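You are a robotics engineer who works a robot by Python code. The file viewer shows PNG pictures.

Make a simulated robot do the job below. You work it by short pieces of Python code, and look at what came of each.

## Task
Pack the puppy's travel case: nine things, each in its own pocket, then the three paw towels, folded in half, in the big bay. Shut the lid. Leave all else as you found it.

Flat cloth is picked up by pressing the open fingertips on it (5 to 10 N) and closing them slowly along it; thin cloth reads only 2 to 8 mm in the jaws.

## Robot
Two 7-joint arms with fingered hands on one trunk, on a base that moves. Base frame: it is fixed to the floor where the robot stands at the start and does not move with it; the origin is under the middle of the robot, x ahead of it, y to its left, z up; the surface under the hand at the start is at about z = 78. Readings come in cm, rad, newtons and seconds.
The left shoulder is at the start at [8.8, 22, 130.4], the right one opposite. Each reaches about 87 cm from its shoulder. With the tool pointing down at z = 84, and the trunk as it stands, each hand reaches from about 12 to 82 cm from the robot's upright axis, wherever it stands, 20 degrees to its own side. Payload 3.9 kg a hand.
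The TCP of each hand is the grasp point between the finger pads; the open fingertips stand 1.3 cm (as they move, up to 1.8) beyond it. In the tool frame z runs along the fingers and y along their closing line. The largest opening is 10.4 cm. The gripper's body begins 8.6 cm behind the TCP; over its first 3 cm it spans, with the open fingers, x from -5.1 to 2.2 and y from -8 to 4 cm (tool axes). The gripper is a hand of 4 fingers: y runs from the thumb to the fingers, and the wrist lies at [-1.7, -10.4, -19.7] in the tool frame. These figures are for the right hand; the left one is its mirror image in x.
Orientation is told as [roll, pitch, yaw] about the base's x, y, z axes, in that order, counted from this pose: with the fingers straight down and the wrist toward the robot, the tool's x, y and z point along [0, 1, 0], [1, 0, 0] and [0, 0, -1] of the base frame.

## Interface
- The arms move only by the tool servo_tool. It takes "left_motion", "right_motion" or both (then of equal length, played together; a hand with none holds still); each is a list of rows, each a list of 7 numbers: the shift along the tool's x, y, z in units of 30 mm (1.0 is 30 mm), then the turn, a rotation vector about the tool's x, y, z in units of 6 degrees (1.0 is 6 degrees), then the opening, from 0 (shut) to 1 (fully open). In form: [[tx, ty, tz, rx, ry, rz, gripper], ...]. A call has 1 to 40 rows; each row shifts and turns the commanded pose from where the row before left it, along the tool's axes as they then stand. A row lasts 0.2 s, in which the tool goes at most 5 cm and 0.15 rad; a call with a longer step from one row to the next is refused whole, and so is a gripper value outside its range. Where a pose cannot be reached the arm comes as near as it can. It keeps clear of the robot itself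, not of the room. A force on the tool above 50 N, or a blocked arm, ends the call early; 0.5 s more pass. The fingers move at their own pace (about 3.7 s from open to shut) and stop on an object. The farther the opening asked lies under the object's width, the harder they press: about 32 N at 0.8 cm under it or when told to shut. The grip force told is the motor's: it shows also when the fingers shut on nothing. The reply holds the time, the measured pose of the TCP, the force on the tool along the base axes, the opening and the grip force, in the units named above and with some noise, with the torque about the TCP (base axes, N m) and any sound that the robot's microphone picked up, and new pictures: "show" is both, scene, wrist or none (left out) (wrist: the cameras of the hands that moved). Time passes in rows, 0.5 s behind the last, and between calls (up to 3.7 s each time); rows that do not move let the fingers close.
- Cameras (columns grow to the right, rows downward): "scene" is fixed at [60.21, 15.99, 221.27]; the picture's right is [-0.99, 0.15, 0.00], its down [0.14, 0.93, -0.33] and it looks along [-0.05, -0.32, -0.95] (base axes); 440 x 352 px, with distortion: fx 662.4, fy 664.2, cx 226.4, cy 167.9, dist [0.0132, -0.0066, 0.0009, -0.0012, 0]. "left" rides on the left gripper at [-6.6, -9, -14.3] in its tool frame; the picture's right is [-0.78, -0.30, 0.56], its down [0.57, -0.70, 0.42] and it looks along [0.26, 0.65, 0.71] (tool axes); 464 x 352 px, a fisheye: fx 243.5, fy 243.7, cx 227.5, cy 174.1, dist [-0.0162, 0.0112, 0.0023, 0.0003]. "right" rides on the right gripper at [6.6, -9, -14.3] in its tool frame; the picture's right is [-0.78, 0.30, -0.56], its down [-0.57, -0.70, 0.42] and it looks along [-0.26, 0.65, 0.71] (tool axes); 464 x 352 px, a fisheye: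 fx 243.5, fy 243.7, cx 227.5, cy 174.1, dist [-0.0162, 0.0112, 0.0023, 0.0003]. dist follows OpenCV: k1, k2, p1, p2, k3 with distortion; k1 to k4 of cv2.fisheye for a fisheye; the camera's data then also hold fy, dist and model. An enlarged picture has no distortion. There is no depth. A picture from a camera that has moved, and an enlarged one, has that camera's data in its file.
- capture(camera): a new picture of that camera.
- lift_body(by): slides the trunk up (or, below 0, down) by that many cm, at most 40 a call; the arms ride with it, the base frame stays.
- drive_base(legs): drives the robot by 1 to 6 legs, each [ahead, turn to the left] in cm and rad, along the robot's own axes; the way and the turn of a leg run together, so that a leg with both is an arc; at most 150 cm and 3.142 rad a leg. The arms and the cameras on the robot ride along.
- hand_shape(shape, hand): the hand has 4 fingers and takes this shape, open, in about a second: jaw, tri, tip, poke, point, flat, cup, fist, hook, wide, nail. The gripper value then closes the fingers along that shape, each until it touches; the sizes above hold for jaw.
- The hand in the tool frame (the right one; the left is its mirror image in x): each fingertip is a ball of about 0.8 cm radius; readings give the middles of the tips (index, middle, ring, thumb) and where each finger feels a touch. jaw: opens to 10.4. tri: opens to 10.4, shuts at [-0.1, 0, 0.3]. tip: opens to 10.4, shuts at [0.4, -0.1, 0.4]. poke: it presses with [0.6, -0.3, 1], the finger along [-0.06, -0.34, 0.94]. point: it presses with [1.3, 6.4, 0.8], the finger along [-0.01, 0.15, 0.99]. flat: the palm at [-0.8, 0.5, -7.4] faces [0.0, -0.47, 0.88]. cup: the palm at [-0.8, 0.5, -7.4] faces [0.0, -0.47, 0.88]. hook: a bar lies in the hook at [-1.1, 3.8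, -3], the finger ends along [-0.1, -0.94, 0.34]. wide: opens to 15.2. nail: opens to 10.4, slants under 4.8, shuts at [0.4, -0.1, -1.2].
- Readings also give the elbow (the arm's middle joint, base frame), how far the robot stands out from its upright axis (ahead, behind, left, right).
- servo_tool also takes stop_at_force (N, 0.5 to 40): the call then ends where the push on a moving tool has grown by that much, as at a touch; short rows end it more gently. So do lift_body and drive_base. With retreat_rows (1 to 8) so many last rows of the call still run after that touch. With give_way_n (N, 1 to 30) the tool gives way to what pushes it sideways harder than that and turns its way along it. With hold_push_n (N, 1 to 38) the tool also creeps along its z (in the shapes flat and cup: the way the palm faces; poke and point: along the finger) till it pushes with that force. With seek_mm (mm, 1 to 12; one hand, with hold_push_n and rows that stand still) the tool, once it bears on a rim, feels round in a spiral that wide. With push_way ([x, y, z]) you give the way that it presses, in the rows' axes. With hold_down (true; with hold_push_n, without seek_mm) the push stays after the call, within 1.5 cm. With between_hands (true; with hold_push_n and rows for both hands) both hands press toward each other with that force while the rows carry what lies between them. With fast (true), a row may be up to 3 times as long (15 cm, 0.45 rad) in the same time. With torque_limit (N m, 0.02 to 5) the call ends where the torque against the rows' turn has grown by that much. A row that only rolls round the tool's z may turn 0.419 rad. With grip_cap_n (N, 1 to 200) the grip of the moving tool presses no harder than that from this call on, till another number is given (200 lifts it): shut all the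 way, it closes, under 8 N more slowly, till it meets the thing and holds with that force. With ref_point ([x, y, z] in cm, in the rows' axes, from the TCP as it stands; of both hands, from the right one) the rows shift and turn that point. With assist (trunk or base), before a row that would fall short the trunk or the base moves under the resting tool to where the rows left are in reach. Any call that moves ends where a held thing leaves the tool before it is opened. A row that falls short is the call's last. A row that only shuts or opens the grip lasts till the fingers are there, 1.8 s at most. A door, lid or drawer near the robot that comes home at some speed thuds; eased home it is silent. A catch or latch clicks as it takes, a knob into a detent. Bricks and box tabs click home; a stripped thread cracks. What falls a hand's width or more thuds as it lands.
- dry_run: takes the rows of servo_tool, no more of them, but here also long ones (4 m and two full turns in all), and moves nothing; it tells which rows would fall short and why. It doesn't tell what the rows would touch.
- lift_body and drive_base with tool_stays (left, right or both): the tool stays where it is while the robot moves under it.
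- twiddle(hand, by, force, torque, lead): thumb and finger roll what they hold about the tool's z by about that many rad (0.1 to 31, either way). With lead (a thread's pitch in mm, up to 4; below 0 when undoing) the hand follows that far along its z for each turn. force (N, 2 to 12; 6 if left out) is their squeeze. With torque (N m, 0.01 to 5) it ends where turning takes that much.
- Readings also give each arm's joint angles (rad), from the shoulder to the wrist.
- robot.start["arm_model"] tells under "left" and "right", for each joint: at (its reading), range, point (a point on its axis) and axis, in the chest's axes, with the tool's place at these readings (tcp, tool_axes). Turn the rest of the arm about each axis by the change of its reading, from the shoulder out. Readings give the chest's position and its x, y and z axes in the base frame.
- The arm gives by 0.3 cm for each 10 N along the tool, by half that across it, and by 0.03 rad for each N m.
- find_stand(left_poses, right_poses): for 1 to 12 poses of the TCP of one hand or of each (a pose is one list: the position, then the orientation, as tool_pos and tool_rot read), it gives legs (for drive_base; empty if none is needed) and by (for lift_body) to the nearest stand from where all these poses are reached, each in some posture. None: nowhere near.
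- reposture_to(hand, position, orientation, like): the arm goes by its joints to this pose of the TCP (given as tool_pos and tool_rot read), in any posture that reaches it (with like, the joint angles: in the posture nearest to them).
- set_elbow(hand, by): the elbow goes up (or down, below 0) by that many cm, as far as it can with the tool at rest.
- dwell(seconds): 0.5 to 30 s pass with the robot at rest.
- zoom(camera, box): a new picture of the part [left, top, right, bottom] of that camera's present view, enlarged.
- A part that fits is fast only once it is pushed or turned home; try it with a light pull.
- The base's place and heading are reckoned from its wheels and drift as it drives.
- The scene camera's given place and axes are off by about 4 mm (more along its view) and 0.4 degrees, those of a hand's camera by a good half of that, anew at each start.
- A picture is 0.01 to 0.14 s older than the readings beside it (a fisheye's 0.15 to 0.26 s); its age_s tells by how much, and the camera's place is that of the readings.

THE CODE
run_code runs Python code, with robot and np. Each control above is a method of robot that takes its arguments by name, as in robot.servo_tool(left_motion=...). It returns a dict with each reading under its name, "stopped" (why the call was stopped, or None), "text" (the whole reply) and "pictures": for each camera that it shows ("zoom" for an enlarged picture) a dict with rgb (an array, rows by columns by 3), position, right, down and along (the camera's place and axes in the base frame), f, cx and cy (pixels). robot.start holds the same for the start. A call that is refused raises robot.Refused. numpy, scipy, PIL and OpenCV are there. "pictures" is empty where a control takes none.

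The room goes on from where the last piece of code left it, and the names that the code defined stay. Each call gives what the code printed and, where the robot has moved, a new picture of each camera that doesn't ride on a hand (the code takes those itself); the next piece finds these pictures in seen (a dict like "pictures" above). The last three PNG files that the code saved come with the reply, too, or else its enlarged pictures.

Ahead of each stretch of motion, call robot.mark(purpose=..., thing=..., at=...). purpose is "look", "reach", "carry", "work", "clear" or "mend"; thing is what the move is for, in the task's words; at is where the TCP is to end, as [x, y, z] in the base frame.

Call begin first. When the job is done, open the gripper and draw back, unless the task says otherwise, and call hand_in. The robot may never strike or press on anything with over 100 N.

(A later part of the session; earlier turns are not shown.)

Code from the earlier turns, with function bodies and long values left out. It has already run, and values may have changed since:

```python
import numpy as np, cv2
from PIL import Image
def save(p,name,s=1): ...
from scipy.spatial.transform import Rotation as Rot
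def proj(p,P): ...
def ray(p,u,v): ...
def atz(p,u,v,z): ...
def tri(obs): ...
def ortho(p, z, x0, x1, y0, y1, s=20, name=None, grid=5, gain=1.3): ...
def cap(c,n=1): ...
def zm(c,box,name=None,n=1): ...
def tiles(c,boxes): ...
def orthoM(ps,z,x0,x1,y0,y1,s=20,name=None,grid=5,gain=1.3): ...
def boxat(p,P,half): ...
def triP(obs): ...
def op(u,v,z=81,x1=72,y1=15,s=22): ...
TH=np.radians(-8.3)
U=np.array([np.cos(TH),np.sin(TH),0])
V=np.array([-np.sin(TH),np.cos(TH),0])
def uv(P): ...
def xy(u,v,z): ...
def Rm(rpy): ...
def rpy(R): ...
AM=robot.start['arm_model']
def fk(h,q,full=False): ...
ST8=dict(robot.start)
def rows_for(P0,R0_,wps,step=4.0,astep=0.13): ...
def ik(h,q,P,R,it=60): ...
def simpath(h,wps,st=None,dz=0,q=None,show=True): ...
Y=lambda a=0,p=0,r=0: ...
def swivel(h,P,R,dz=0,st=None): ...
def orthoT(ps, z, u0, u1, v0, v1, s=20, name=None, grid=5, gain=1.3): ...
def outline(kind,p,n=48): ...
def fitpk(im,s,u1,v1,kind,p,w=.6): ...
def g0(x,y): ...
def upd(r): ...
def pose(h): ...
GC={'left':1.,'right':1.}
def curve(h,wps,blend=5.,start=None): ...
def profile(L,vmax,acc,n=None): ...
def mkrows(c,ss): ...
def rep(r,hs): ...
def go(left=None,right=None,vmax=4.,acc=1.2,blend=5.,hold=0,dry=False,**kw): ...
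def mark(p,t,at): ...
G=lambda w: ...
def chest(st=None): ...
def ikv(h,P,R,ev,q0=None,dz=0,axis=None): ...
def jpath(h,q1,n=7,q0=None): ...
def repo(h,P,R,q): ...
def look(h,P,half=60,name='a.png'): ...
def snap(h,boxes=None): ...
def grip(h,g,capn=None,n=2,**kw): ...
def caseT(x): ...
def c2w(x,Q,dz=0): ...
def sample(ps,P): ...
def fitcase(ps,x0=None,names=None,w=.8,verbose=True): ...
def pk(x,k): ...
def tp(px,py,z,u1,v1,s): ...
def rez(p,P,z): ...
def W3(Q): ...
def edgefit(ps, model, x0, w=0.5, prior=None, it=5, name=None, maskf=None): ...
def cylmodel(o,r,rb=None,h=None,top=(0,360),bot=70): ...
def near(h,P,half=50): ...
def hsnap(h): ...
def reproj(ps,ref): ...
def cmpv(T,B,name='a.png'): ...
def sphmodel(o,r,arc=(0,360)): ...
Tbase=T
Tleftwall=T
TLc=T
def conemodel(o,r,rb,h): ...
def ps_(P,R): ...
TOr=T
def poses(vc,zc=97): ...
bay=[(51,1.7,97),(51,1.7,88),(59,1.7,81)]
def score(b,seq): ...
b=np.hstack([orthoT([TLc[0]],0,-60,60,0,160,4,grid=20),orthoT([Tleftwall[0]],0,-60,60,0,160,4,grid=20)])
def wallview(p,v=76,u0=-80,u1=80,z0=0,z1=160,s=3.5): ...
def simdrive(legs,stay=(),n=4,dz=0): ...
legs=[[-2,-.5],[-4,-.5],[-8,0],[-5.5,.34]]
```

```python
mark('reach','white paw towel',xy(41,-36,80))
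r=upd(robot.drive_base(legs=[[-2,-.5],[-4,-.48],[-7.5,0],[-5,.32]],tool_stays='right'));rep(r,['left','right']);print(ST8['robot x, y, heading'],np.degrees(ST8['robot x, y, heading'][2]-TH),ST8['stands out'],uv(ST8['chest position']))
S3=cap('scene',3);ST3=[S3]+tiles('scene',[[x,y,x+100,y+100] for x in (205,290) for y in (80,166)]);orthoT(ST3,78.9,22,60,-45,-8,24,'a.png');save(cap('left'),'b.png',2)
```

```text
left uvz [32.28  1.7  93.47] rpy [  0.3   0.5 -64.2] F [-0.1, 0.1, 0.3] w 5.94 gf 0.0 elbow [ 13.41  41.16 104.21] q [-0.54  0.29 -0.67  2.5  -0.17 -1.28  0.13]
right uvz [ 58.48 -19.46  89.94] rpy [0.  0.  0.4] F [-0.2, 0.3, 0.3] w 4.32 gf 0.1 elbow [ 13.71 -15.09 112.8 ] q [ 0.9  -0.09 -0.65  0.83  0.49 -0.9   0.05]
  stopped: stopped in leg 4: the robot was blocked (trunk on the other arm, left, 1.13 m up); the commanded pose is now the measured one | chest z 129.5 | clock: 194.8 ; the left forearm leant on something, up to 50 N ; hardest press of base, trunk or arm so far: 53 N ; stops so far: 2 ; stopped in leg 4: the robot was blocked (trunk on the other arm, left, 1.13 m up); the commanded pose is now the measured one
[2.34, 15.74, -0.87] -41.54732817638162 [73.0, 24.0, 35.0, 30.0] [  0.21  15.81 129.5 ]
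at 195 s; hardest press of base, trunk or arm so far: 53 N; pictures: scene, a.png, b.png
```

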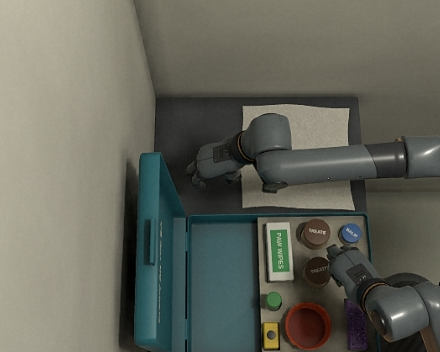

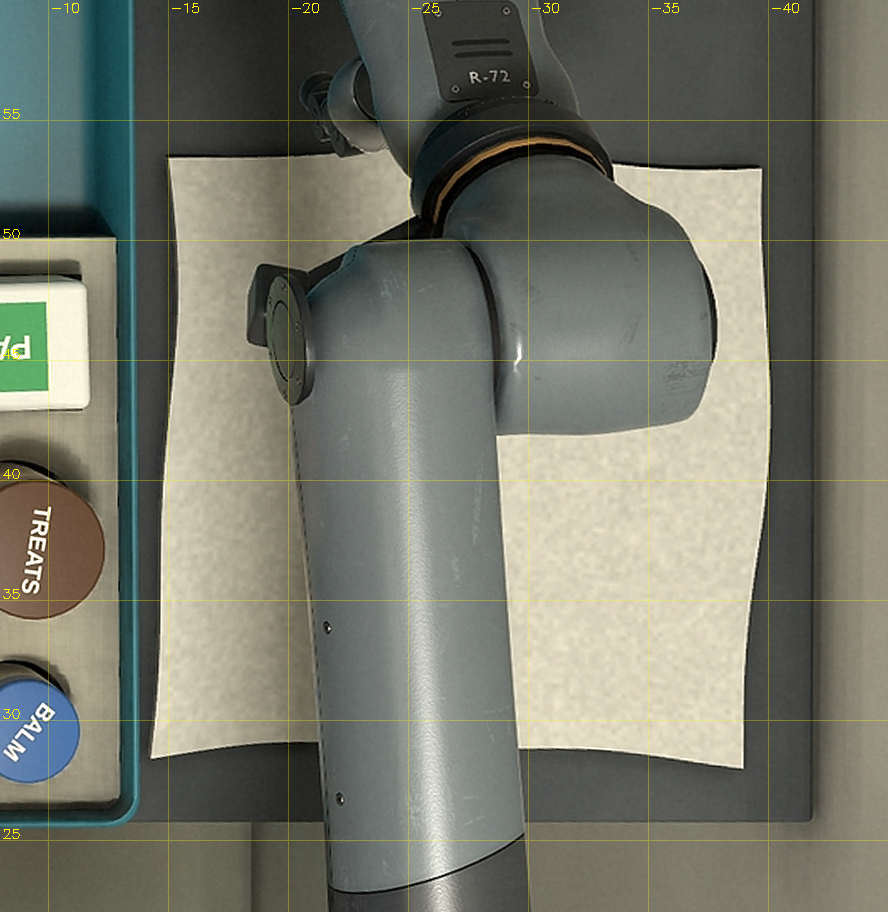

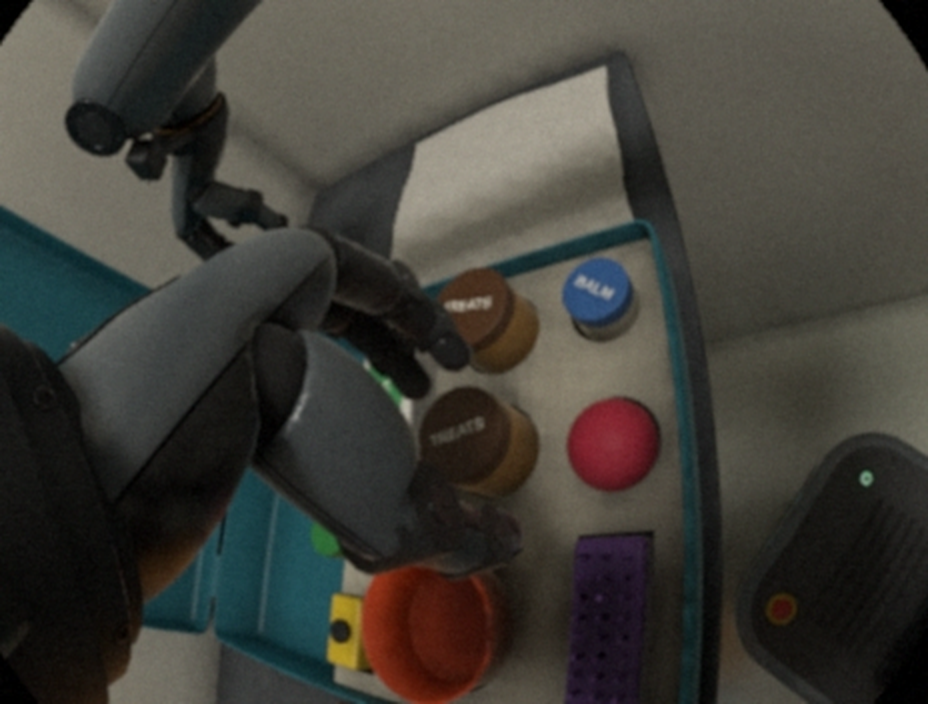

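```python
C,A=chest();Pl=xy(38,-4,95);Rl=Y(-45)
for ev in(27,30,33):
    q1,e=ikv('left',Pl,Rl,ev+C@A[:,1],axis=A[:,1]);print(np.round(q1,2),round(e,3),np.round(fk('left',q1,True)[2][3],1))
print(np.round(fk('left',np.array(ST8['left_joint angles']),True)[2],1))
q1,e=ikv('left',Pl,Rl,36+C@A[:,1],axis=A[:,1]);print(np.round(q1,2),e);jpath('left',q1,5)
for b in[(0.2,15.8),(-3,18.2)]:
  for dz in(0,-5,-10):
    f=lambda seq:max((round(score((*b,np.radians(h),dz),seq),1),h) for h in range(-40,51,5))
    print(b,dz,f(poses(31.5)+[(47,16,97)]+bay),f(poses(59.5)+[(43,45,97),(47,16,97)]+bay),f(poses(-26.5)+[(47,-12,97)]+bay))
```

```text
[-0.21  0.23 -0.67  2.31 -0.29 -1.46  0.54] 0.0 [  2.9  27.  -28.4]
[-0.16  0.34 -0.7   2.32 -0.24 -1.47  0.64] 0.0 [  4.3  30.  -27.9]
[-0.1   0.45 -0.74  2.34 -0.18 -1.48  0.75] 0.0 [  6.1  33.  -27. ]
[[  7.   15.4   0. ]
 [  5.9  22.2   0.3]
 [  1.5  24.3  -6.9]
 [ -6.8  27.8 -25.2]
 [  2.8  21.8 -24.4]
 [ 24.6  16.1 -16.3]
 [ 27.6  14.8 -20.7]]
[-0.03  0.56 -0.79  2.35 -0.12 -1.48  0.87] 3.932846513369649e-13
tcp [32.29  1.72 93.48] elbow [ 13.44  41.2  104.25] wrist [ 29.26  11.68 113.22]
tcp [ 3.283e+01 -4.000e-02  9.363e+01] elbow [ 17.61  40.61 103.32] wrist [ 29.68   9.72 113.45]
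tcp [33.93 -1.53 93.86] elbow [ 21.82  39.77 102.94] wrist [ 30.21   7.9  113.74]
tcp [35.65 -2.83 94.27] elbow [ 26.    38.71 103.12] wrist [ 30.91   6.18 114.13]
tcp [38. -4. 95.] elbow [ 30.05  37.51 103.88] wrist [ 31.8    4.57 114.65]
(0.2, 15.8) 0 (np.float64(2.5), 10) (np.float64(0.8), 15) (np.float64(4.9), -25)
(0.2, 15.8) -5 (np.float64(0.5), 10) (np.float64(0.5), 10) (np.float64(5.8), -20)
(0.2, 15.8) -10 (np.float64(-0.6), 10) (np.float64(-0.3), 5) (np.float64(6.3), -15)
(-3, 18.2) 0 (np.float64(2.8), 0) (np.float64(0.3), 10) (np.float64(2.2), -25)
(-3, 18.2) -5 (np.float64(2.8), 10) (np.float64(2.6), 10) (np.float64(4.5), -25)
(-3, 18.2) -10 (np.float64(1.7), 10) (np.float64(3.1), 5) (np.float64(6.4), -25)
at 195 s; hardest press of base, trunk or arm so far: 53 N; pictures: none, as the robot has not moved
```

```python
mark('mend','left arm away from the trunk',Pl)
r=repo('left',Pl,Rl,q1)
mark('reach','white paw towel',xy(41,-17.5,80))
r=upd(robot.drive_base(legs=[[-4,.30]],tool_stays='both'));rep(r,['left','right']);print(np.degrees(ST8['robot x, y, heading'][2]-TH),uv(ST8['chest position']))
if not r['stopped']:
    r=upd(robot.lift_body(by=-5,tool_stays='both'));rep(r,['left','right'])
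AM['right']['range'][1][0]=-0.40143
for sp in(18,19,20):
    go(left=[(xy(41,-27+sp/2,92),Y()),(xy(41,-27+sp/2,79.7),Y()),(xy(42,-27+sp/2,97),Y())],right=[(xy(41,-27-sp/2,92),Y()),(xy(41,-27-sp/2,79.7),Y()),(xy(42,-27-sp/2,97),Y())],dry=True)
```

```text
left uvz [37.96 -4.01 95.01] rpy [ -0.1   0.2 -45.2] F [-0.3, 0.3, -0.3] w 5.94 gf 0.0 elbow [ 29.31  37.31 103.61] q [-0.04  0.54 -0.78  2.35 -0.13 -1.48  0.84]
  stopped: None | chest z 129.53 | clock: 196.8 ; hardest press of base, trunk or arm so far: 53 N ; stops so far: 2
left uvz [38.25 -3.72 94.98] rpy [  0.1   0.  -44.2] F [-0.4, 0.3, 0.1] w 5.94 gf 0.0 elbow [ 24.27  36.58 102.91] q [ 0.29  0.3  -0.92  2.03 -0.   -1.44  0.72]
right uvz [ 58.91 -19.03  89.94] rpy [0.1 0.1 1.1] F [0.0, -0.1, 0.6] w 4.32 gf 0.1 elbow [ 13.86 -16.16 109.8 ] q [ 0.71  0.22 -0.46  1.09  0.47 -0.99  0.08]
  stopped: None | chest z 129.52 | clock: 200.1 ; hardest press of base, trunk or arm so far: 53 N ; stops so far: 2
-23.441861850247612 [ -3.11  17.85 129.52]
left uvz [38.3  -3.68 95.07] rpy [  0.1  -0.1 -44.3] F [-0.2, 0.3, 0.2] w 5.94 gf 0.0 elbow [25.54 34.86 98.53] q [ 0.35  0.27 -0.87  2.11  0.04 -1.59  0.7 ]
right uvz [ 58.92 -19.07  89.97] rpy [0.1 0.1 1.1] F [-0.1, 0.1, 0.2] w 4.32 gf 0.1 elbow [ 14.02 -17.05 105.39] q [ 0.73  0.24 -0.44  1.21  0.48 -1.12  0.1 ]
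  stopped: None | chest z 124.51 | clock: 201.6 ; hardest press of base, trunk or arm so far: 53 N ; stops so far: 2
16 every row is in reach
17 every row is in reach
17 every row is in reach
at 202 s; hardest press of base, trunk or arm so far: 53 N; pictures: scene
```

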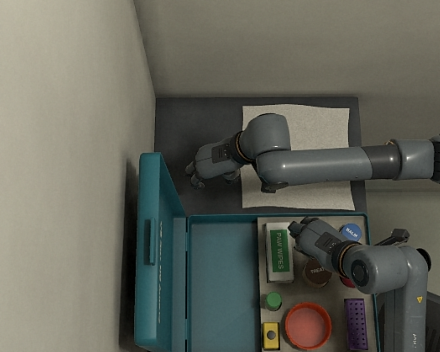

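```python
for sp in(10,14,16,17):
    go(left=[(xy(41,-36.3+sp,92),Y()),(xy(41,-36.3+sp,79.7),Y())],right=[(xy(41,-36.3,92),Y()),(xy(41,-36.3,79.7),Y())],dry=True)
seq=[(41,-27,92),(41,-27,79.7),(42,-27,97),(47,-12,97)]+bay
for h,sg in(('left',1),('right',-1)):
    print(h);simpath(h,[(xy(u,v+sg*9.3,z),Y()) for u,v,z in seq])
```

```text
12 left hand would fall short: row 5, 6, 8 (row 5: the arm would meet the other arm; short by 1.5 cm and 0.052 rad; the last pose is in reach with the trunk moved by -20.0 cm; with assist the robot looks for a place from which the rows are in reach)
12 left hand would fall short: row 6 (row 6: the arm would meet the other arm; short by 1.3 cm and 0.052 rad; the last pose is in reach with the trunk moved by -35.0 cm; with assist the robot looks for a place from which the rows are in reach)
12 every row is in reach
12 every row is in reach
left
[ 41. -18.  92.] elbow uvz [ 23.81  17.17 104.4 ] v range 17.2 33.4 wrist [ 30.55 -16.01 111.65] err 0.000 [ 0.72 -0.27 -0.86  1.18 -0.25 -1.71  1.44]
[ 41. -18.  80.] elbow uvz [ 22.37  17.37 103.58] v range 17.3 17.8 wrist [ 30.55 -16.02  99.35] err 0.000 [ 0.67 -0.29 -0.97  0.86 -0.25 -1.41  1.61]
[ 42. -18.  97.] elbow uvz [ 24.9   16.21 105.85] v range 16.2 17.7 wrist [ 31.55 -16.02 116.65] err 0.000 [ 0.79 -0.28 -0.8   1.23 -0.23 -1.79  1.38]
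[47. -3. 97.] elbow uvz [26.05 27.4  99.88] v range 17.2 27.4 wrist [ 36.55  -1.02 116.65] err 0.000 [ 0.49  0.05 -0.73  1.78 -0.26 -1.86  1.15]
[51. 11. 97.] elbow uvz [24.5  37.16 98.07] v range 28.3 37.2 wrist [ 40.55  12.68 116.65] err 0.000 [ 0.26  0.29 -0.52  2.09 -0.16 -1.81  0.96]
[51. 11. 88.] elbow uvz [21.4  39.58 97.17] v range 37.4 39.6 wrist [ 40.55  12.68 107.65] err 0.000 [ 0.14  0.32 -0.59  1.95 -0.22 -1.56  1.05]
[59. 11. 81.] elbow uvz [24.92 37.96 98.33] v range 38.0 39.5 wrist [ 48.55  12.68 100.65] err 0.000 [ 0.27  0.33 -0.55  1.57 -0.14 -1.29  1.07]
right
[ 41. -36.  92.] elbow uvz [ -0.72 -24.52 102.98] v range -24.5 -18.0 wrist [ 30.55 -37.98 111.66] err 0.000 [ 0.32  0.61 -0.09  1.68  0.77 -1.28 -0.17]
[ 41. -36.  80.] elbow uvz [ -0.67 -21.98 101.01] v range -24.3 -22.0 wrist [ 30.55 -37.98  99.36] err 0.000 [ 0.28  0.52 -0.17  1.43  0.73 -1.01 -0.3 ]
[ 42. -36.  97.] elbow uvz [  0.99 -25.66 104.44] v range -25.7 -22.3 wrist [ 31.55 -37.98 116.66] err 0.000 [ 0.4   0.64 -0.07  1.71  0.8  -1.38 -0.12]
[ 47. -21.  97.] elbow uvz [  4.69 -21.4  102.19] v range -25.3 -21.4 wrist [ 36.55 -22.98 116.66] err 0.000 [ 0.45  0.45 -0.33  1.85  0.53 -1.42  0.18]
[51. -8. 97.] elbow uvz [  9.72 -16.3  101.83] v range -21.0 -16.3 wrist [ 40.55  -9.28 116.66] err 0.000 [ 0.56  0.25 -0.57  1.79  0.31 -1.46  0.41]
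[51. -8. 88.] elbow uvz [  7.07 -15.48 100.05] v range -16.2 -15.5 wrist [ 40.55  -9.28 107.66] err 0.000 [ 0.45  0.25 -0.65  1.65  0.24 -1.23  0.41]
[59. -8. 81.] elbow uvz [ 13.88 -12.42 103.35] v range -15.3 -12.4 wrist [ 48.55  -9.28 100.66] err 0.000 [ 0.68  0.1  -0.69  1.08  0.29 -0.92  0.39]
at 202 s; hardest press of base, trunk or arm so far: 53 N; pictures: scene
```

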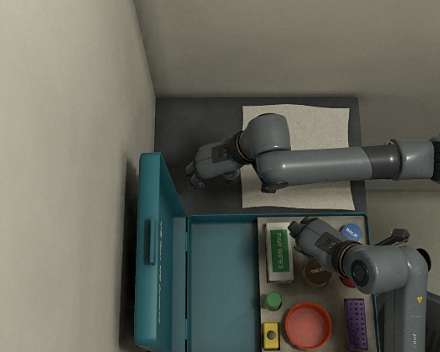

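```python
RT_=Y(-1.4,-1.3,-6)
mark('reach','white paw towel',xy(40.5,-36.8,79.7))
r=go(right=[(xy(41,-34.8,88),RT_,G(6))])
go(left=[(xy(41,-16,91),RT_,G(6))],dry=True)
T=hsnap('right');orthoT(T,78.9,22,60,-45,-8,24,'a.png');save(T[0],'b.png',2)
```

```text
right uvz [ 41.01 -34.7   87.95] rpy [-5.8 -1.3 -1.1] F [0.0, 0.1, 0.1] w 5.92 gf 0.1 elbow [ -2.61 -23.12 101.5 ] q [ 0.24  0.58 -0.19  1.72  0.6  -1.13 -0.11]
  stopped: None | chest z 124.52 | clock: 203.8 ; right joints allow a turn about the tool's z of: [3.142, -2.094] ; hardest press of base, trunk or arm so far: 53 N ; stops so far: 2
9 every row is in reach
at 204 s; hardest press of base, trunk or arm so far: 53 N; pictures: scene, a.png, b.png
```

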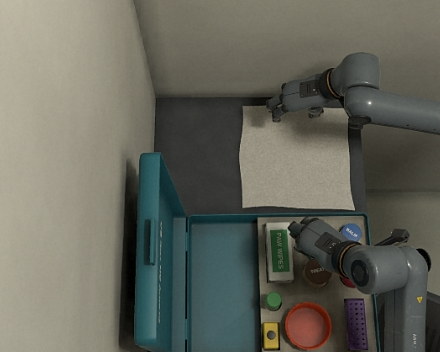

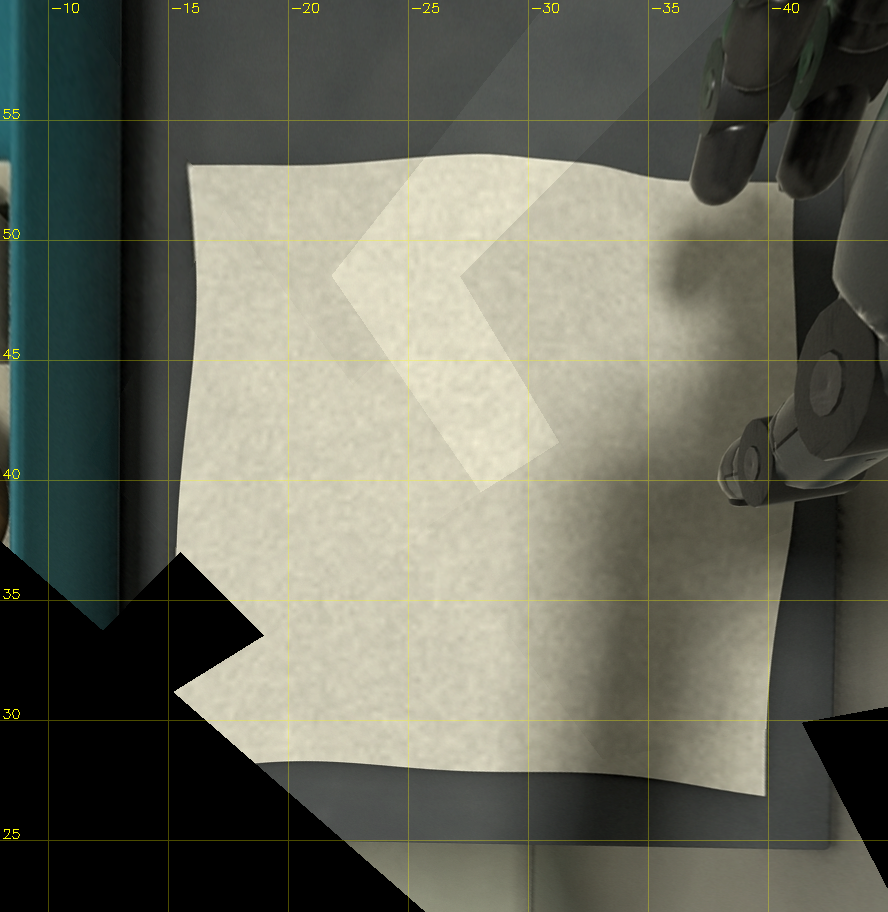

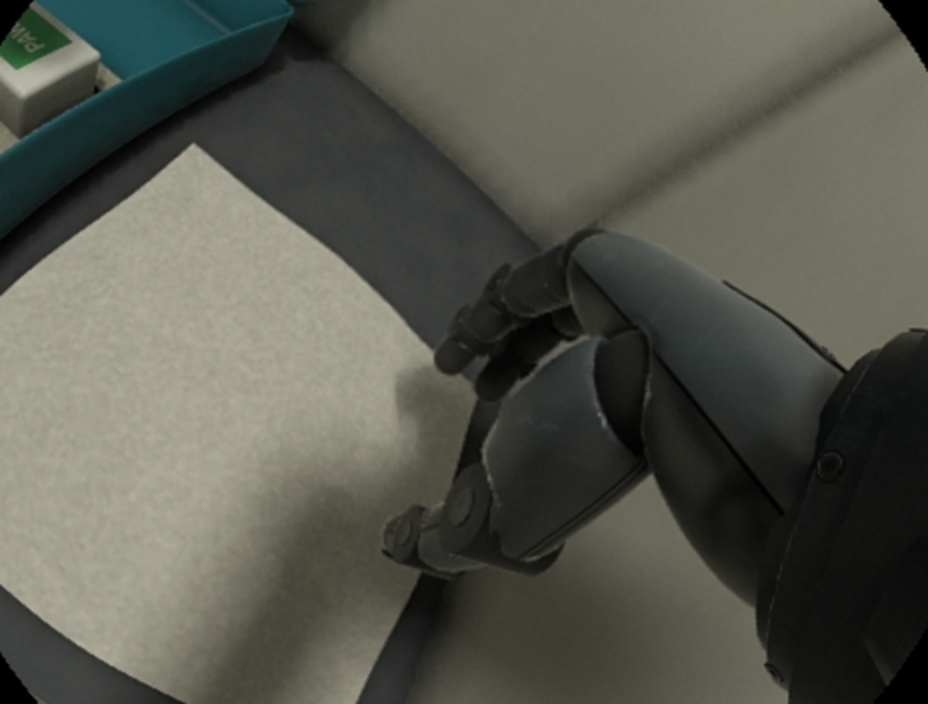

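```python
RT_=Y(-2.3,-1.3,-6)
r=go(left=[(xy(40,-14,93),Y(-15,-1.3,-4),G(6)),(xy(40,-18.6,89),RT_)],right=[(xy(39.4,-37.6,85),RT_,G(6))],vmax=3,acc=.8)
T=hsnap('left');orthoT(T,79.2,22,60,-45,-8,24,'a.png');save(T[0],'b.png',2);zm('scene',[200,40,400,240],'c.png');print(uv(T[0]['position']))
```

```text
left uvz [ 40.   -18.66  88.98] rpy [-6.  -1.5 -2.1] F [-0.1, 0.2, 0.5] w 5.94 gf 0.0 elbow [ 28.88  20.2  105.31] q [ 0.82 -0.06 -1.16  1.29  0.04 -1.61  1.73]
right uvz [ 39.35 -37.7   85.02] rpy [-6.2 -1.2 -2.6] F [-0.2, 0.0, 0.2] w 5.92 gf 0.1 elbow [ -3.7  -23.18 101.5 ] q [ 0.2   0.6  -0.17  1.64  0.62 -1.05 -0.16]
  stopped: None | chest z 124.57 | clock: 206.7 ; left joints allow a turn about the tool's z of: [2.793, -0.349] ; right joints allow a turn about the tool's z of: [0.175, -1.745] ; hardest press of base, trunk or arm so far: 53 N ; stops so far: 2
[ 30.34 -23.44 103.73]
at 207 s; hardest press of base, trunk or arm so far: 53 N; pictures: scene, a.png, b.png, c.png
```

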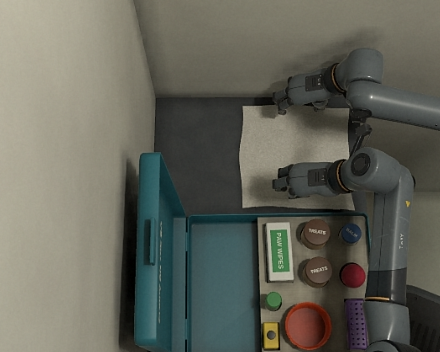

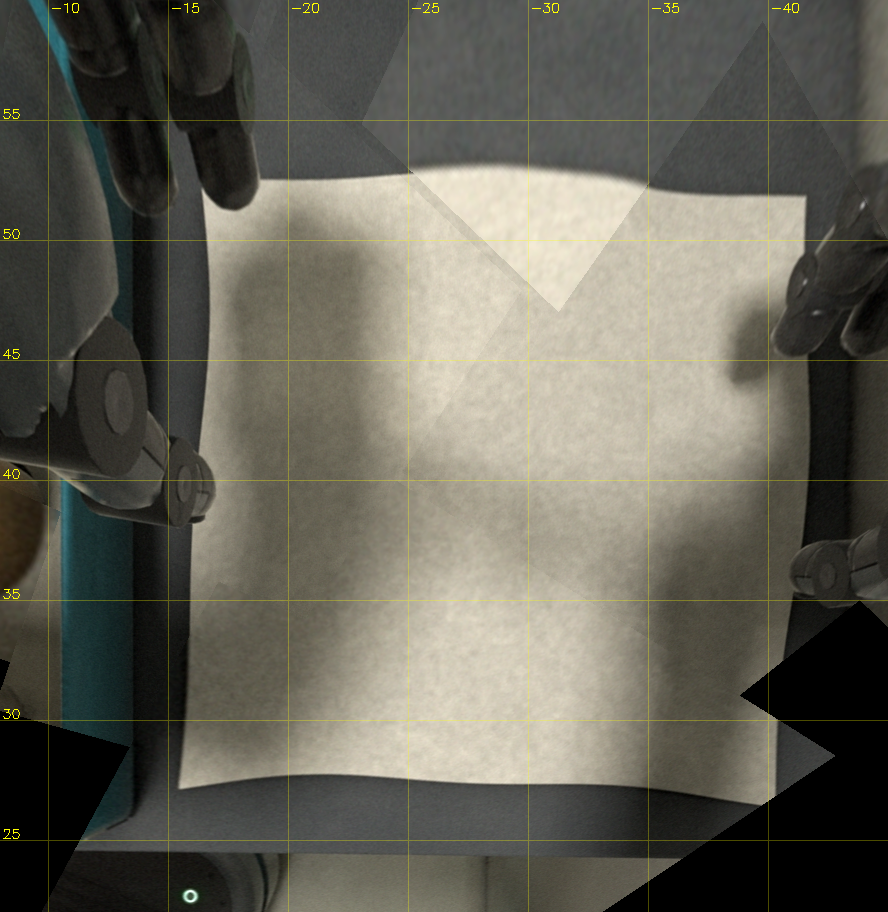

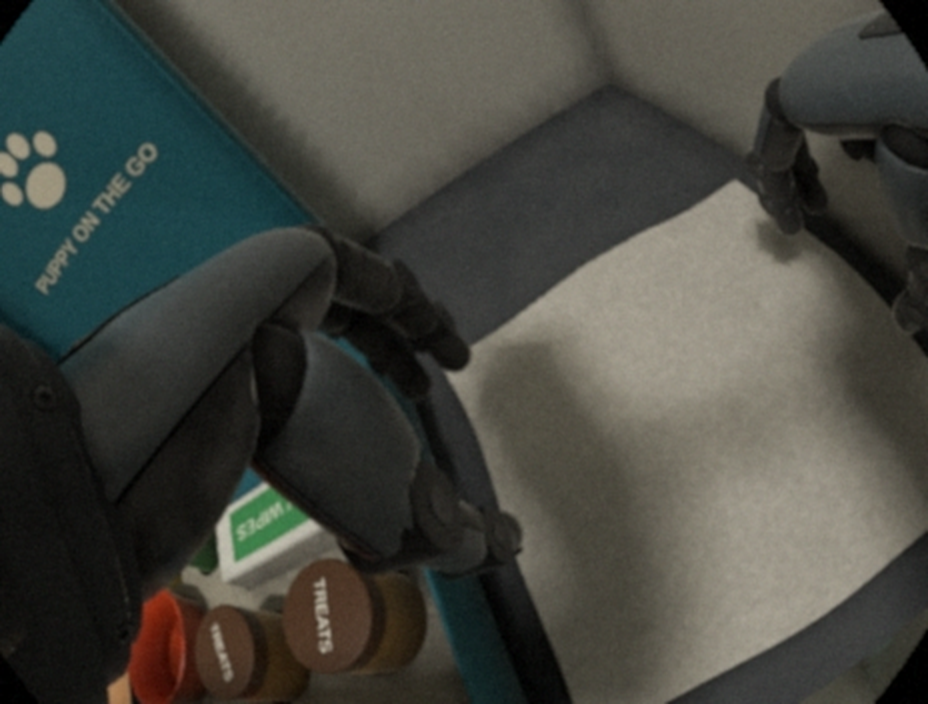

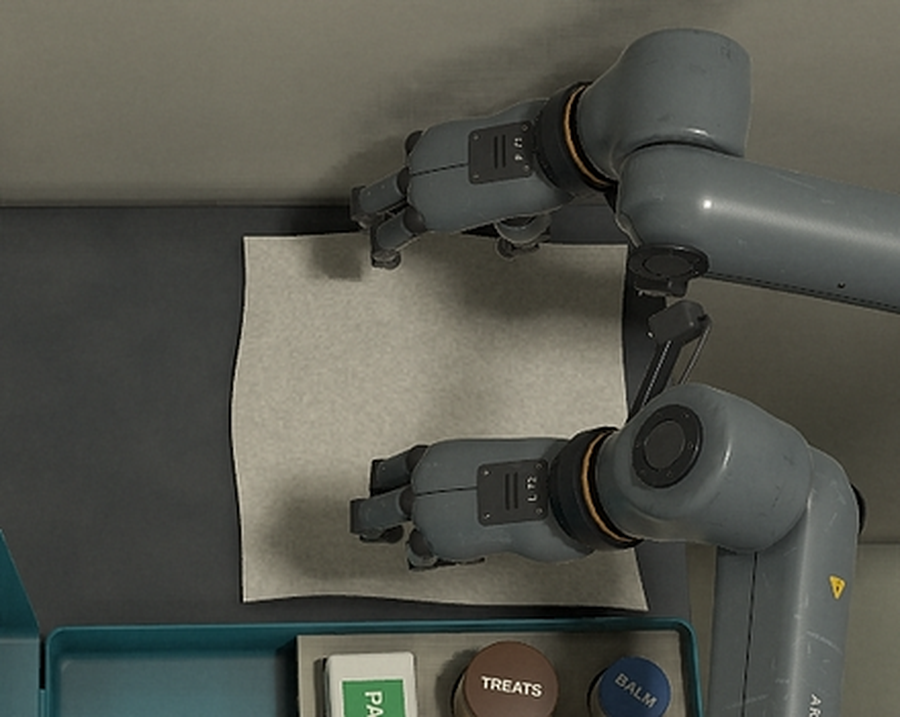

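```python
wl=[(xy(39.8,-19.2,85),RT_,G(6)),(xy(39.73,-19.4,81),RT_)];wr=[(xy(39.4,-37.6,81),RT_,G(6))]
r=go(left=wl,right=wr,vmax=1.6,acc=.5,blend=1.5)
def both(gs,**kw):
    rows=[[0.]*6+[float(g)] for g in gs];r=upd(robot.servo_tool(left_motion=rows,right_motion=rows,**kw));GC['left']=GC['right']=float(gs[-1]);rep(r,['left','right']);print(ST8['left_fingertips'],ST8['right_fingertips']);return r
if not r['stopped']:
    mark('work','white paw towel',xy(39.5,-28,80))
    r=both([G(6)]*8,hold_push_n=6)
save(cap('left'),'a.png',2);save(cap('right'),'b.png',2)
```

```text
left uvz [ 39.64 -19.33  81.06] rpy [-5.9 -1.  -2.5] F [-0.4, 0.1, 0.3] w 5.94 gf 0.0 elbow [ 31.    18.87 108.1 ] q [ 0.99 -0.03 -1.49  1.13  0.32 -1.4   2.  ]
right uvz [ 39.35 -37.57  81.04] rpy [-6.2 -1.2 -2.6] F [-0.2, 0.3, 0.3] w 5.92 gf 0.1 elbow [ -3.44 -22.22 100.78] q [ 0.2   0.56 -0.2   1.55  0.6  -0.96 -0.19]
  stopped: None | chest z 124.45 | clock: 209.3 ; left joints allow a turn about the tool's z of: [2.443, -0.349] ; right joints allow a turn about the tool's z of: [0.0, -1.571] ; hardest press of base, trunk or arm so far: 53 N ; stops so far: 2
left uvz [ 39.69 -19.44  79.72] rpy [-5.9 -1.3 -2.5] F [0.4, 1.0, 5.3] w 5.94 gf 0.0 elbow [ 30.27  18.38 107.81] q [ 0.98 -0.06 -1.51  1.06  0.31 -1.36  2.  ]
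right uvz [ 39.39 -37.69  80.05] rpy [-6.3 -1.2 -2.6] F [-1.0, 0.5, 4.3] w 5.86 gf 0.1 elbow [ -3.14 -22.1  100.7 ] q [ 0.2   0.56 -0.2   1.52  0.6  -0.94 -0.2 ]
  stopped: None | chest z 124.45 | clock: 211.1 ; left_mean force: [-0.08, 0.26, 1.19] ; right_mean force: [-0.31, 0.18, 2.37] ; left joints allow a turn about the tool's z of: [2.269, -0.175] ; right joints allow a turn about the tool's z of: [0.0, -1.396] ; hardest press of base, trunk or arm so far: 53 N ; stops so far: 2
[[-0.98, 3.87, 0.44], [1.1, 3.79, 0.26], [3.08, -0.68, -5.41], [0.0, -3.85, 0.21]] [[1.01, 3.69, 0.4], [-1.13, 3.8, 0.37], [-2.96, -0.73, -5.4], [0.02, -3.93, 0.14]]
at 211 s; hardest press of base, trunk or arm so far: 53 N; pictures: scene, a.png, b.png
```

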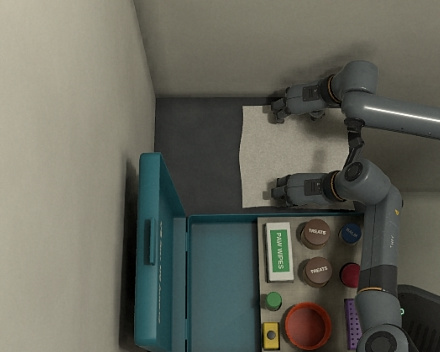

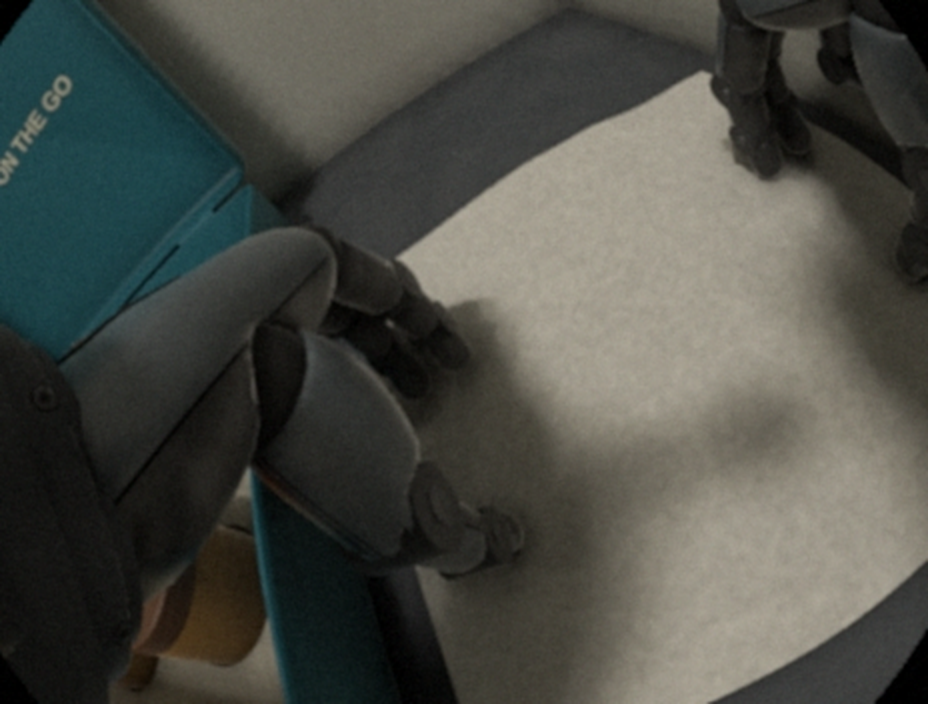

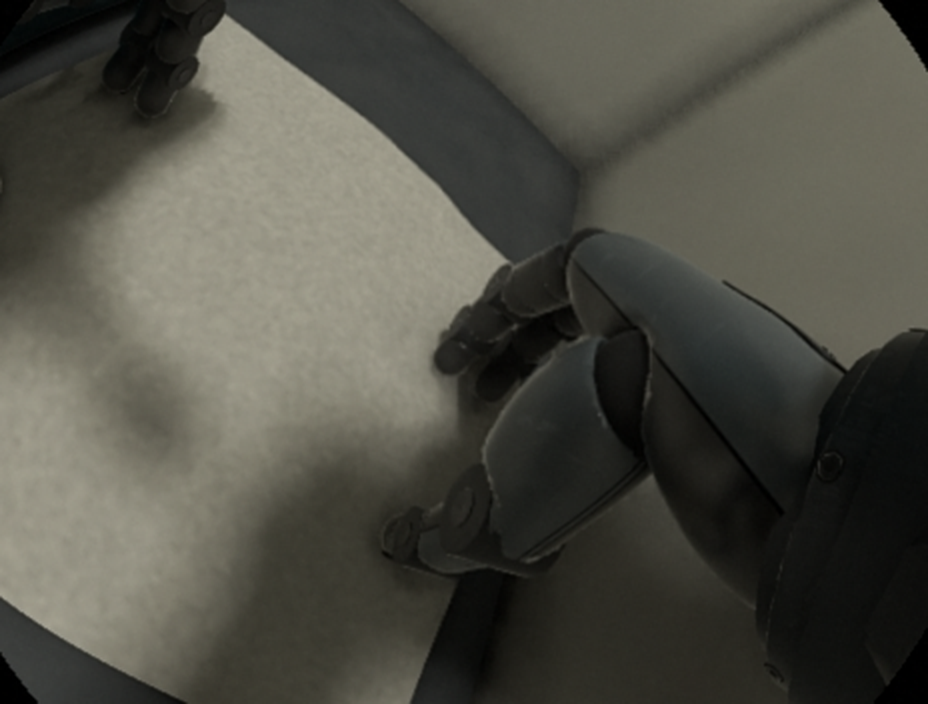

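```python
def cop():
    for h in('left','right'):
        t=np.array(ST8[h+'_ft_torque']);f=np.array(ST8[h+'_wrist_force']);print(h,'torque u,v',np.round([t@U,t@V],3),'cop u %.1f v %.1f'%(-t@V/max(f[2],1)*100,t@U/max(f[2],1)*100),ST8.get(h+'_touch'))
cop()
r=both([G(6)]*3+list(np.linspace(G(5.6),0,15))+[0]*4,hold_push_n=7,grip_cap_n=20);cop()
save(cap('left'),'a.png',2);save(cap('right'),'b.png',2);zm('scene',[200,60,380,240],'c.png')
```

```text
left torque u,v [ 0.075 -0.1  ] cop u 1.9 v 1.4 [[-0.8, 2.55, 0.4], [0.99, 2.64, 0.41], None, [-0.04, -2.78, 0.41]]
right torque u,v [0.007 0.021] cop u -0.5 v 0.2 [[0.44, 1.34, 0.4], [-0.85, 1.42, 0.29], None, [-0.16, -1.63, 0.26]]
left uvz [ 40.05 -19.47  79.7 ] rpy [-5.9 -1.6 -2.5] F [4.6, -1.2, 7.4] w 1.19 gf 20.4 elbow [ 30.17  18.35 107.8 ] q [ 0.98 -0.07 -1.51  1.05  0.31 -1.35  2.  ]
right uvz [ 39.72 -37.64  80.08] rpy [-6.3 -2.1 -2.1] F [4.3, -0.1, 8.1] w 0.81 gf 20.5 elbow [ -3.12 -22.2  100.71] q [ 0.2   0.56 -0.2   1.52  0.61 -0.92 -0.22]
  stopped: None | chest z 124.46 | clock: 218.4 ; left_mean force: [2.18, -0.29, 6.67] ; right_mean force: [2.62, 0.08, 6.68] ; left joints allow a turn about the tool's z of: [2.269, -0.175] ; right joints allow a turn about the tool's z of: [0.0, -1.396] ; hardest press of base, trunk or arm so far: 53 N ; stops so far: 2
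[[-0.91, 1.5, 0.39], [1.07, 1.37, 0.29], [2.97, -0.45, -6.37], [-0.32, -0.38, 0.02]] [[0.8, 1.39, 0.49], [-1.12, 0.93, 0.22], [-2.99, -0.5, -6.38], [0.1, -0.18, -0.15]]
left torque u,v [ 0.05  -0.205] cop u 2.8 v 0.7 [[-0.8, 2.55, 0.4], [0.99, 2.64, 0.41], None, [-0.04, -2.78, 0.41]]
right torque u,v [ 0.041 -0.075] cop u 0.9 v 0.5 [[0.44, 1.34, 0.4], [-0.85, 1.42, 0.29], None, [-0.16, -1.63, 0.26]]
at 218 s; hardest press of base, trunk or arm so far: 53 N; pictures: scene, a.png, b.png, c.png
```

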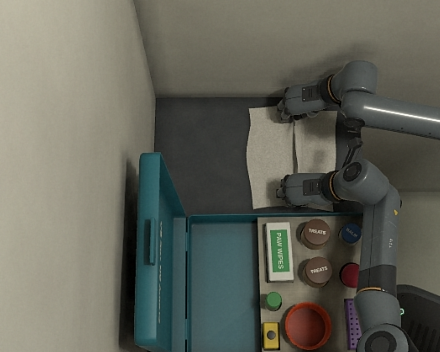

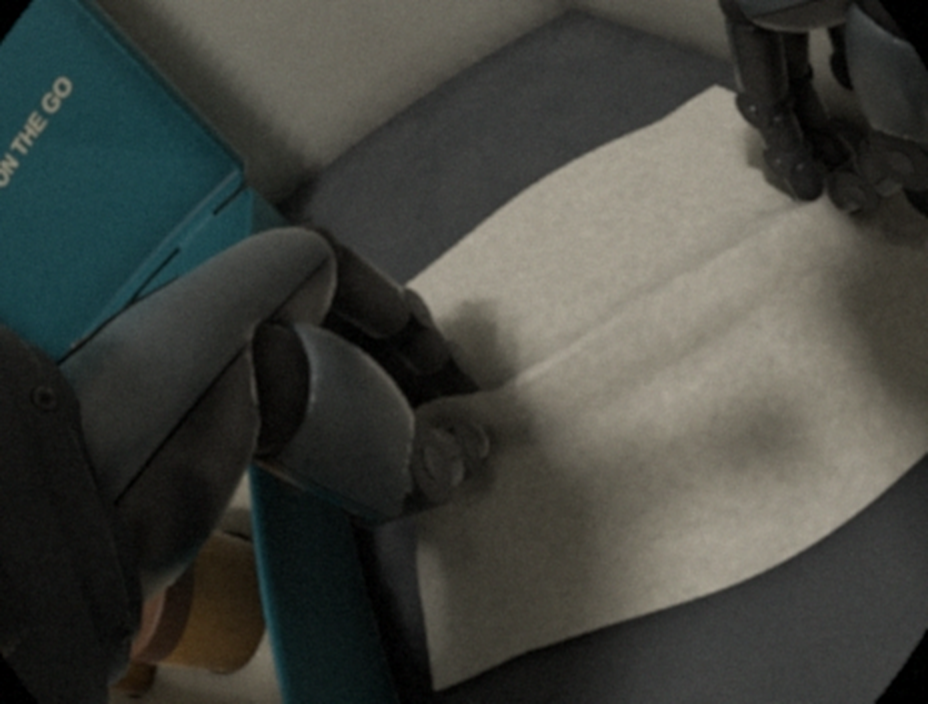

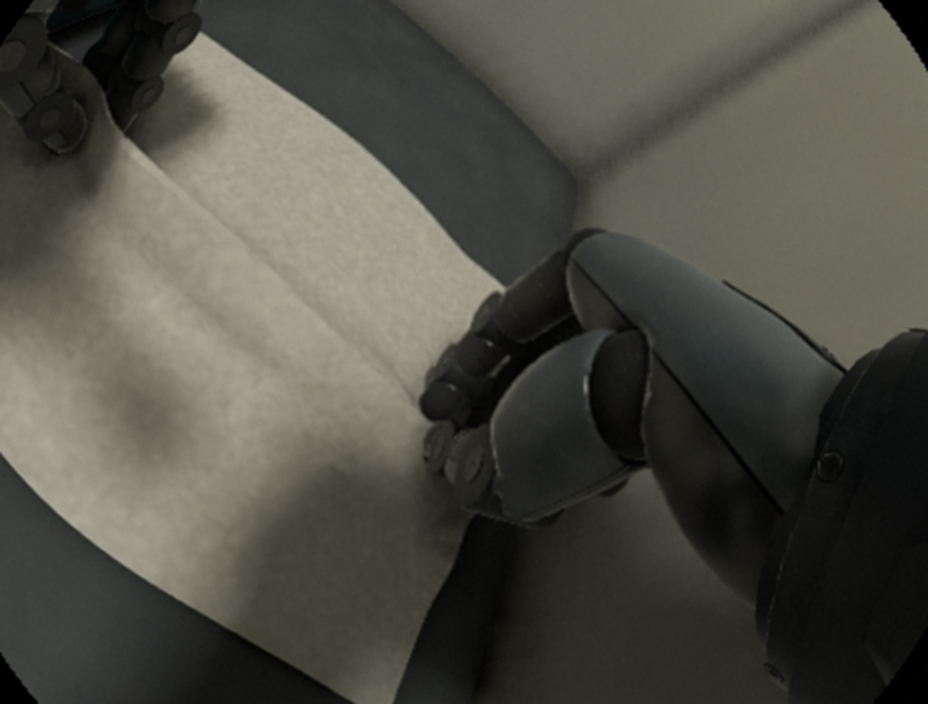

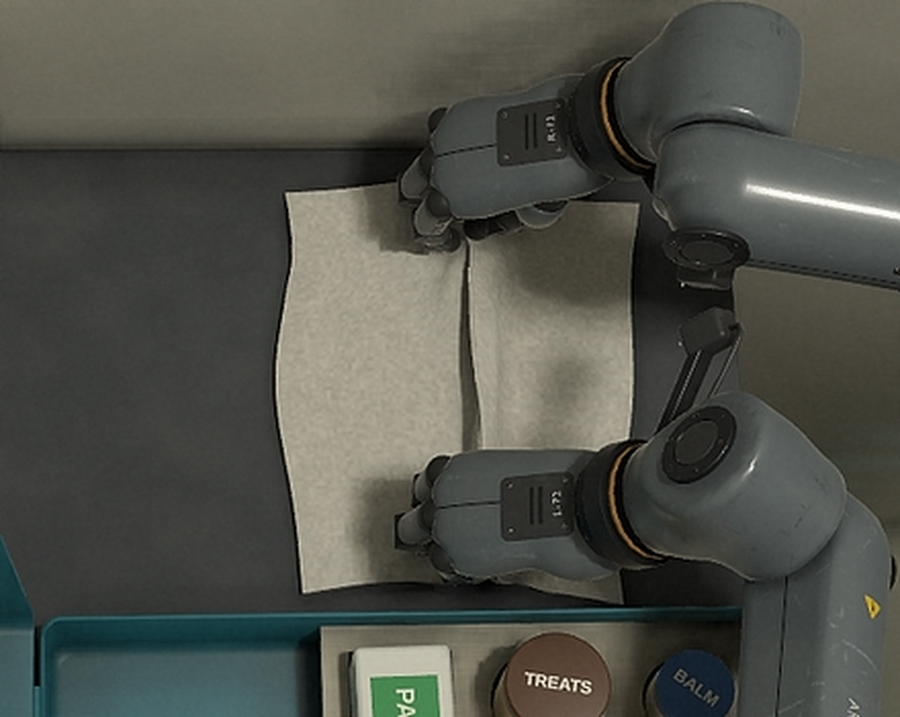

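```python
mark('work','white paw towel',xy(40,-28,96))
def par(steps,R=None,g=None,**kw):
    # steps: list of (du,dv,dz) from the present poses, same for both hands
    w={h:[(pose(h)[0]+xy(*s[:3]),(s[3] if len(s)>3 else R),g) for s in steps] for h in('left','right')}
    return go(left=w['left'],right=w['right'],**kw)
r=par([(0,0,7),(1,1,16)],vmax=1.5,acc=.4,blend=2);print(ST8['left_fingertips'],ST8['right_fingertips'])
save(cap('left'),'a.png',2);save(cap('right'),'b.png',2);zm('scene',[200,40,380,220],'c.png')
```

```text
left uvz [ 39.96 -19.38  87.04] rpy [-5.8 -1.  -2.5] F [-0.2, 0.0, -0.3] w 0.99 gf 20.2 elbow [ 33.37  19.21 110.53] q [ 1.08  0.04 -1.44  1.3   0.4  -1.52  1.98]
right uvz [ 39.63 -37.65  87.21] rpy [-6.3 -1.5 -2.1] F [-0.2, 0.0, 0.5] w 0.03 gf 3.1 elbow [ -3.51 -23.74 101.9 ] q [ 0.22  0.62 -0.15  1.68  0.64 -1.1  -0.15]
  stopped: stopped in row 7 (right hand): the held thing left the tool; the commanded pose is now the measured one | chest z 124.46 | clock: 220.5 ; left joints allow a turn about the tool's z of: [1.571, -0.524] ; right joints allow a turn about the tool's z of: [0.0, -1.92] ; hardest press of base, trunk or arm so far: 53 N ; stops so far: 2 ; stopped in row 7 (right hand): the held thing left the tool; the commanded pose is now the measured one
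[[-0.85, 1.38, 0.37], [1.1, 1.11, 0.33], [2.97, -0.45, -6.37], [-0.09, -0.34, 0.01]] [[0.78, 0.89, 0.47], [-1.05, 0.27, 0.2], [-2.98, -0.43, -6.45], [0.06, 0.34, -0.07]]
at 220 s; hardest press of base, trunk or arm so far: 53 N; pictures: scene, a.png, b.png, c.png
```

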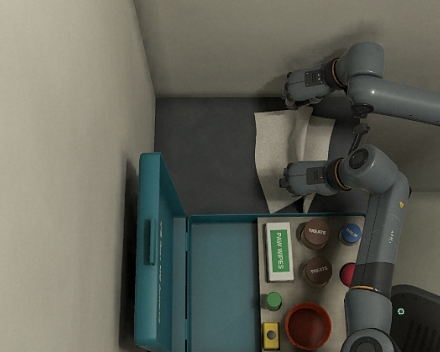

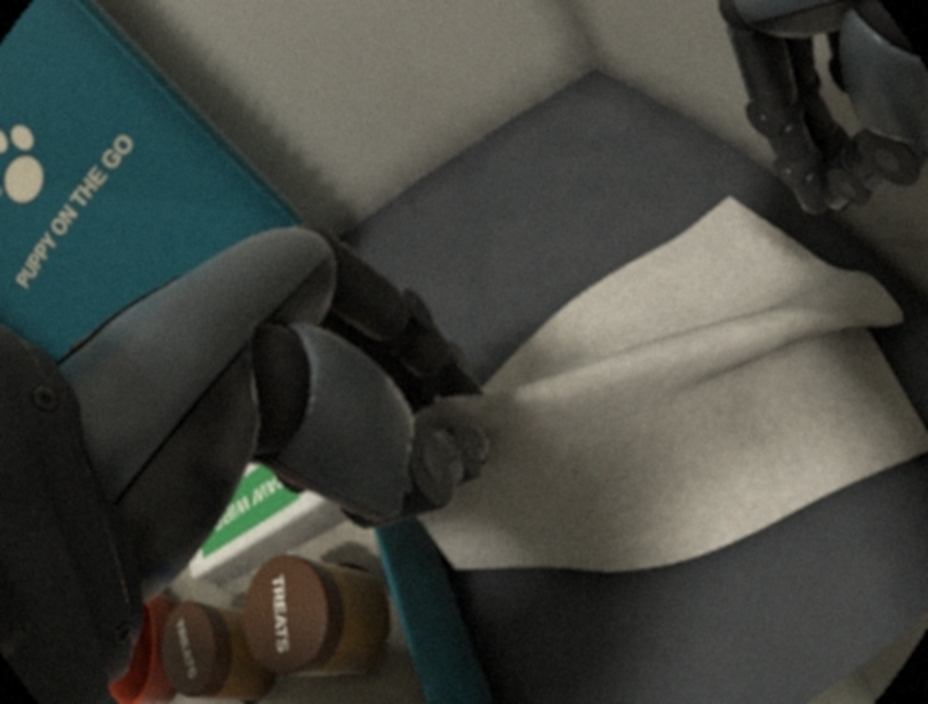

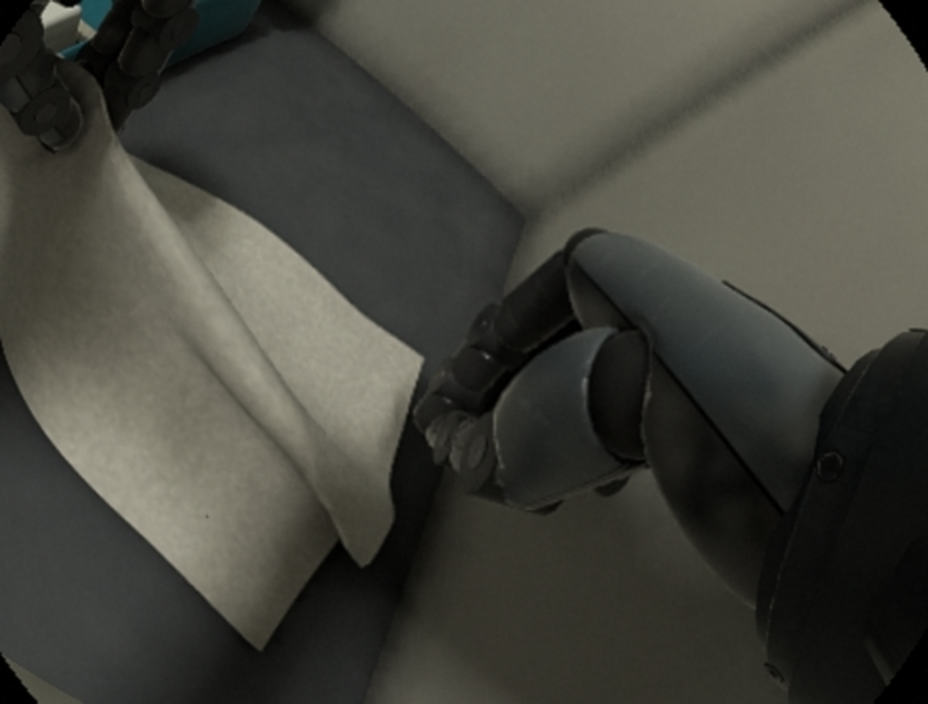

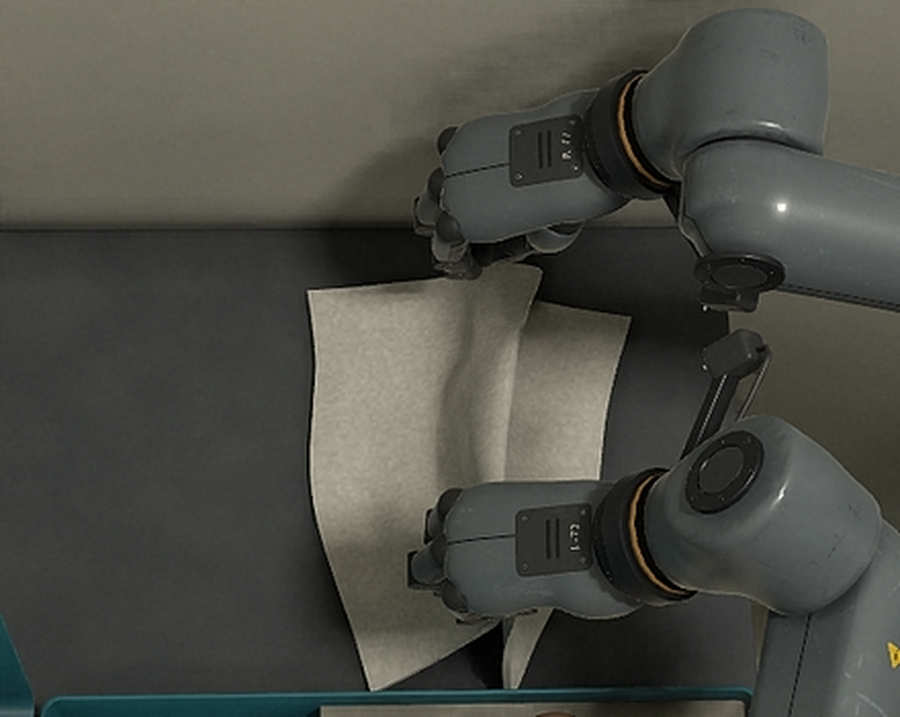

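```python
TR=hsnap('right');TL=hsnap('left');SS=[cap('scene',3)]+tiles('scene',[[235,95,355,215]])
for n,t in zip('abc',(TR,TL,SS)):orthoT(t,79.2,26,54,-44,-12,30,n+'.png',grid=2)
print(uv(TR[0]['position']),uv(TL[0]['position']))
```

```text
[ 30.66 -29.13 100.45] [ 30.37 -24.16 101.84]
at 220 s; hardest press of base, trunk or arm so far: 53 N; pictures: a.png, b.png, c.png
```

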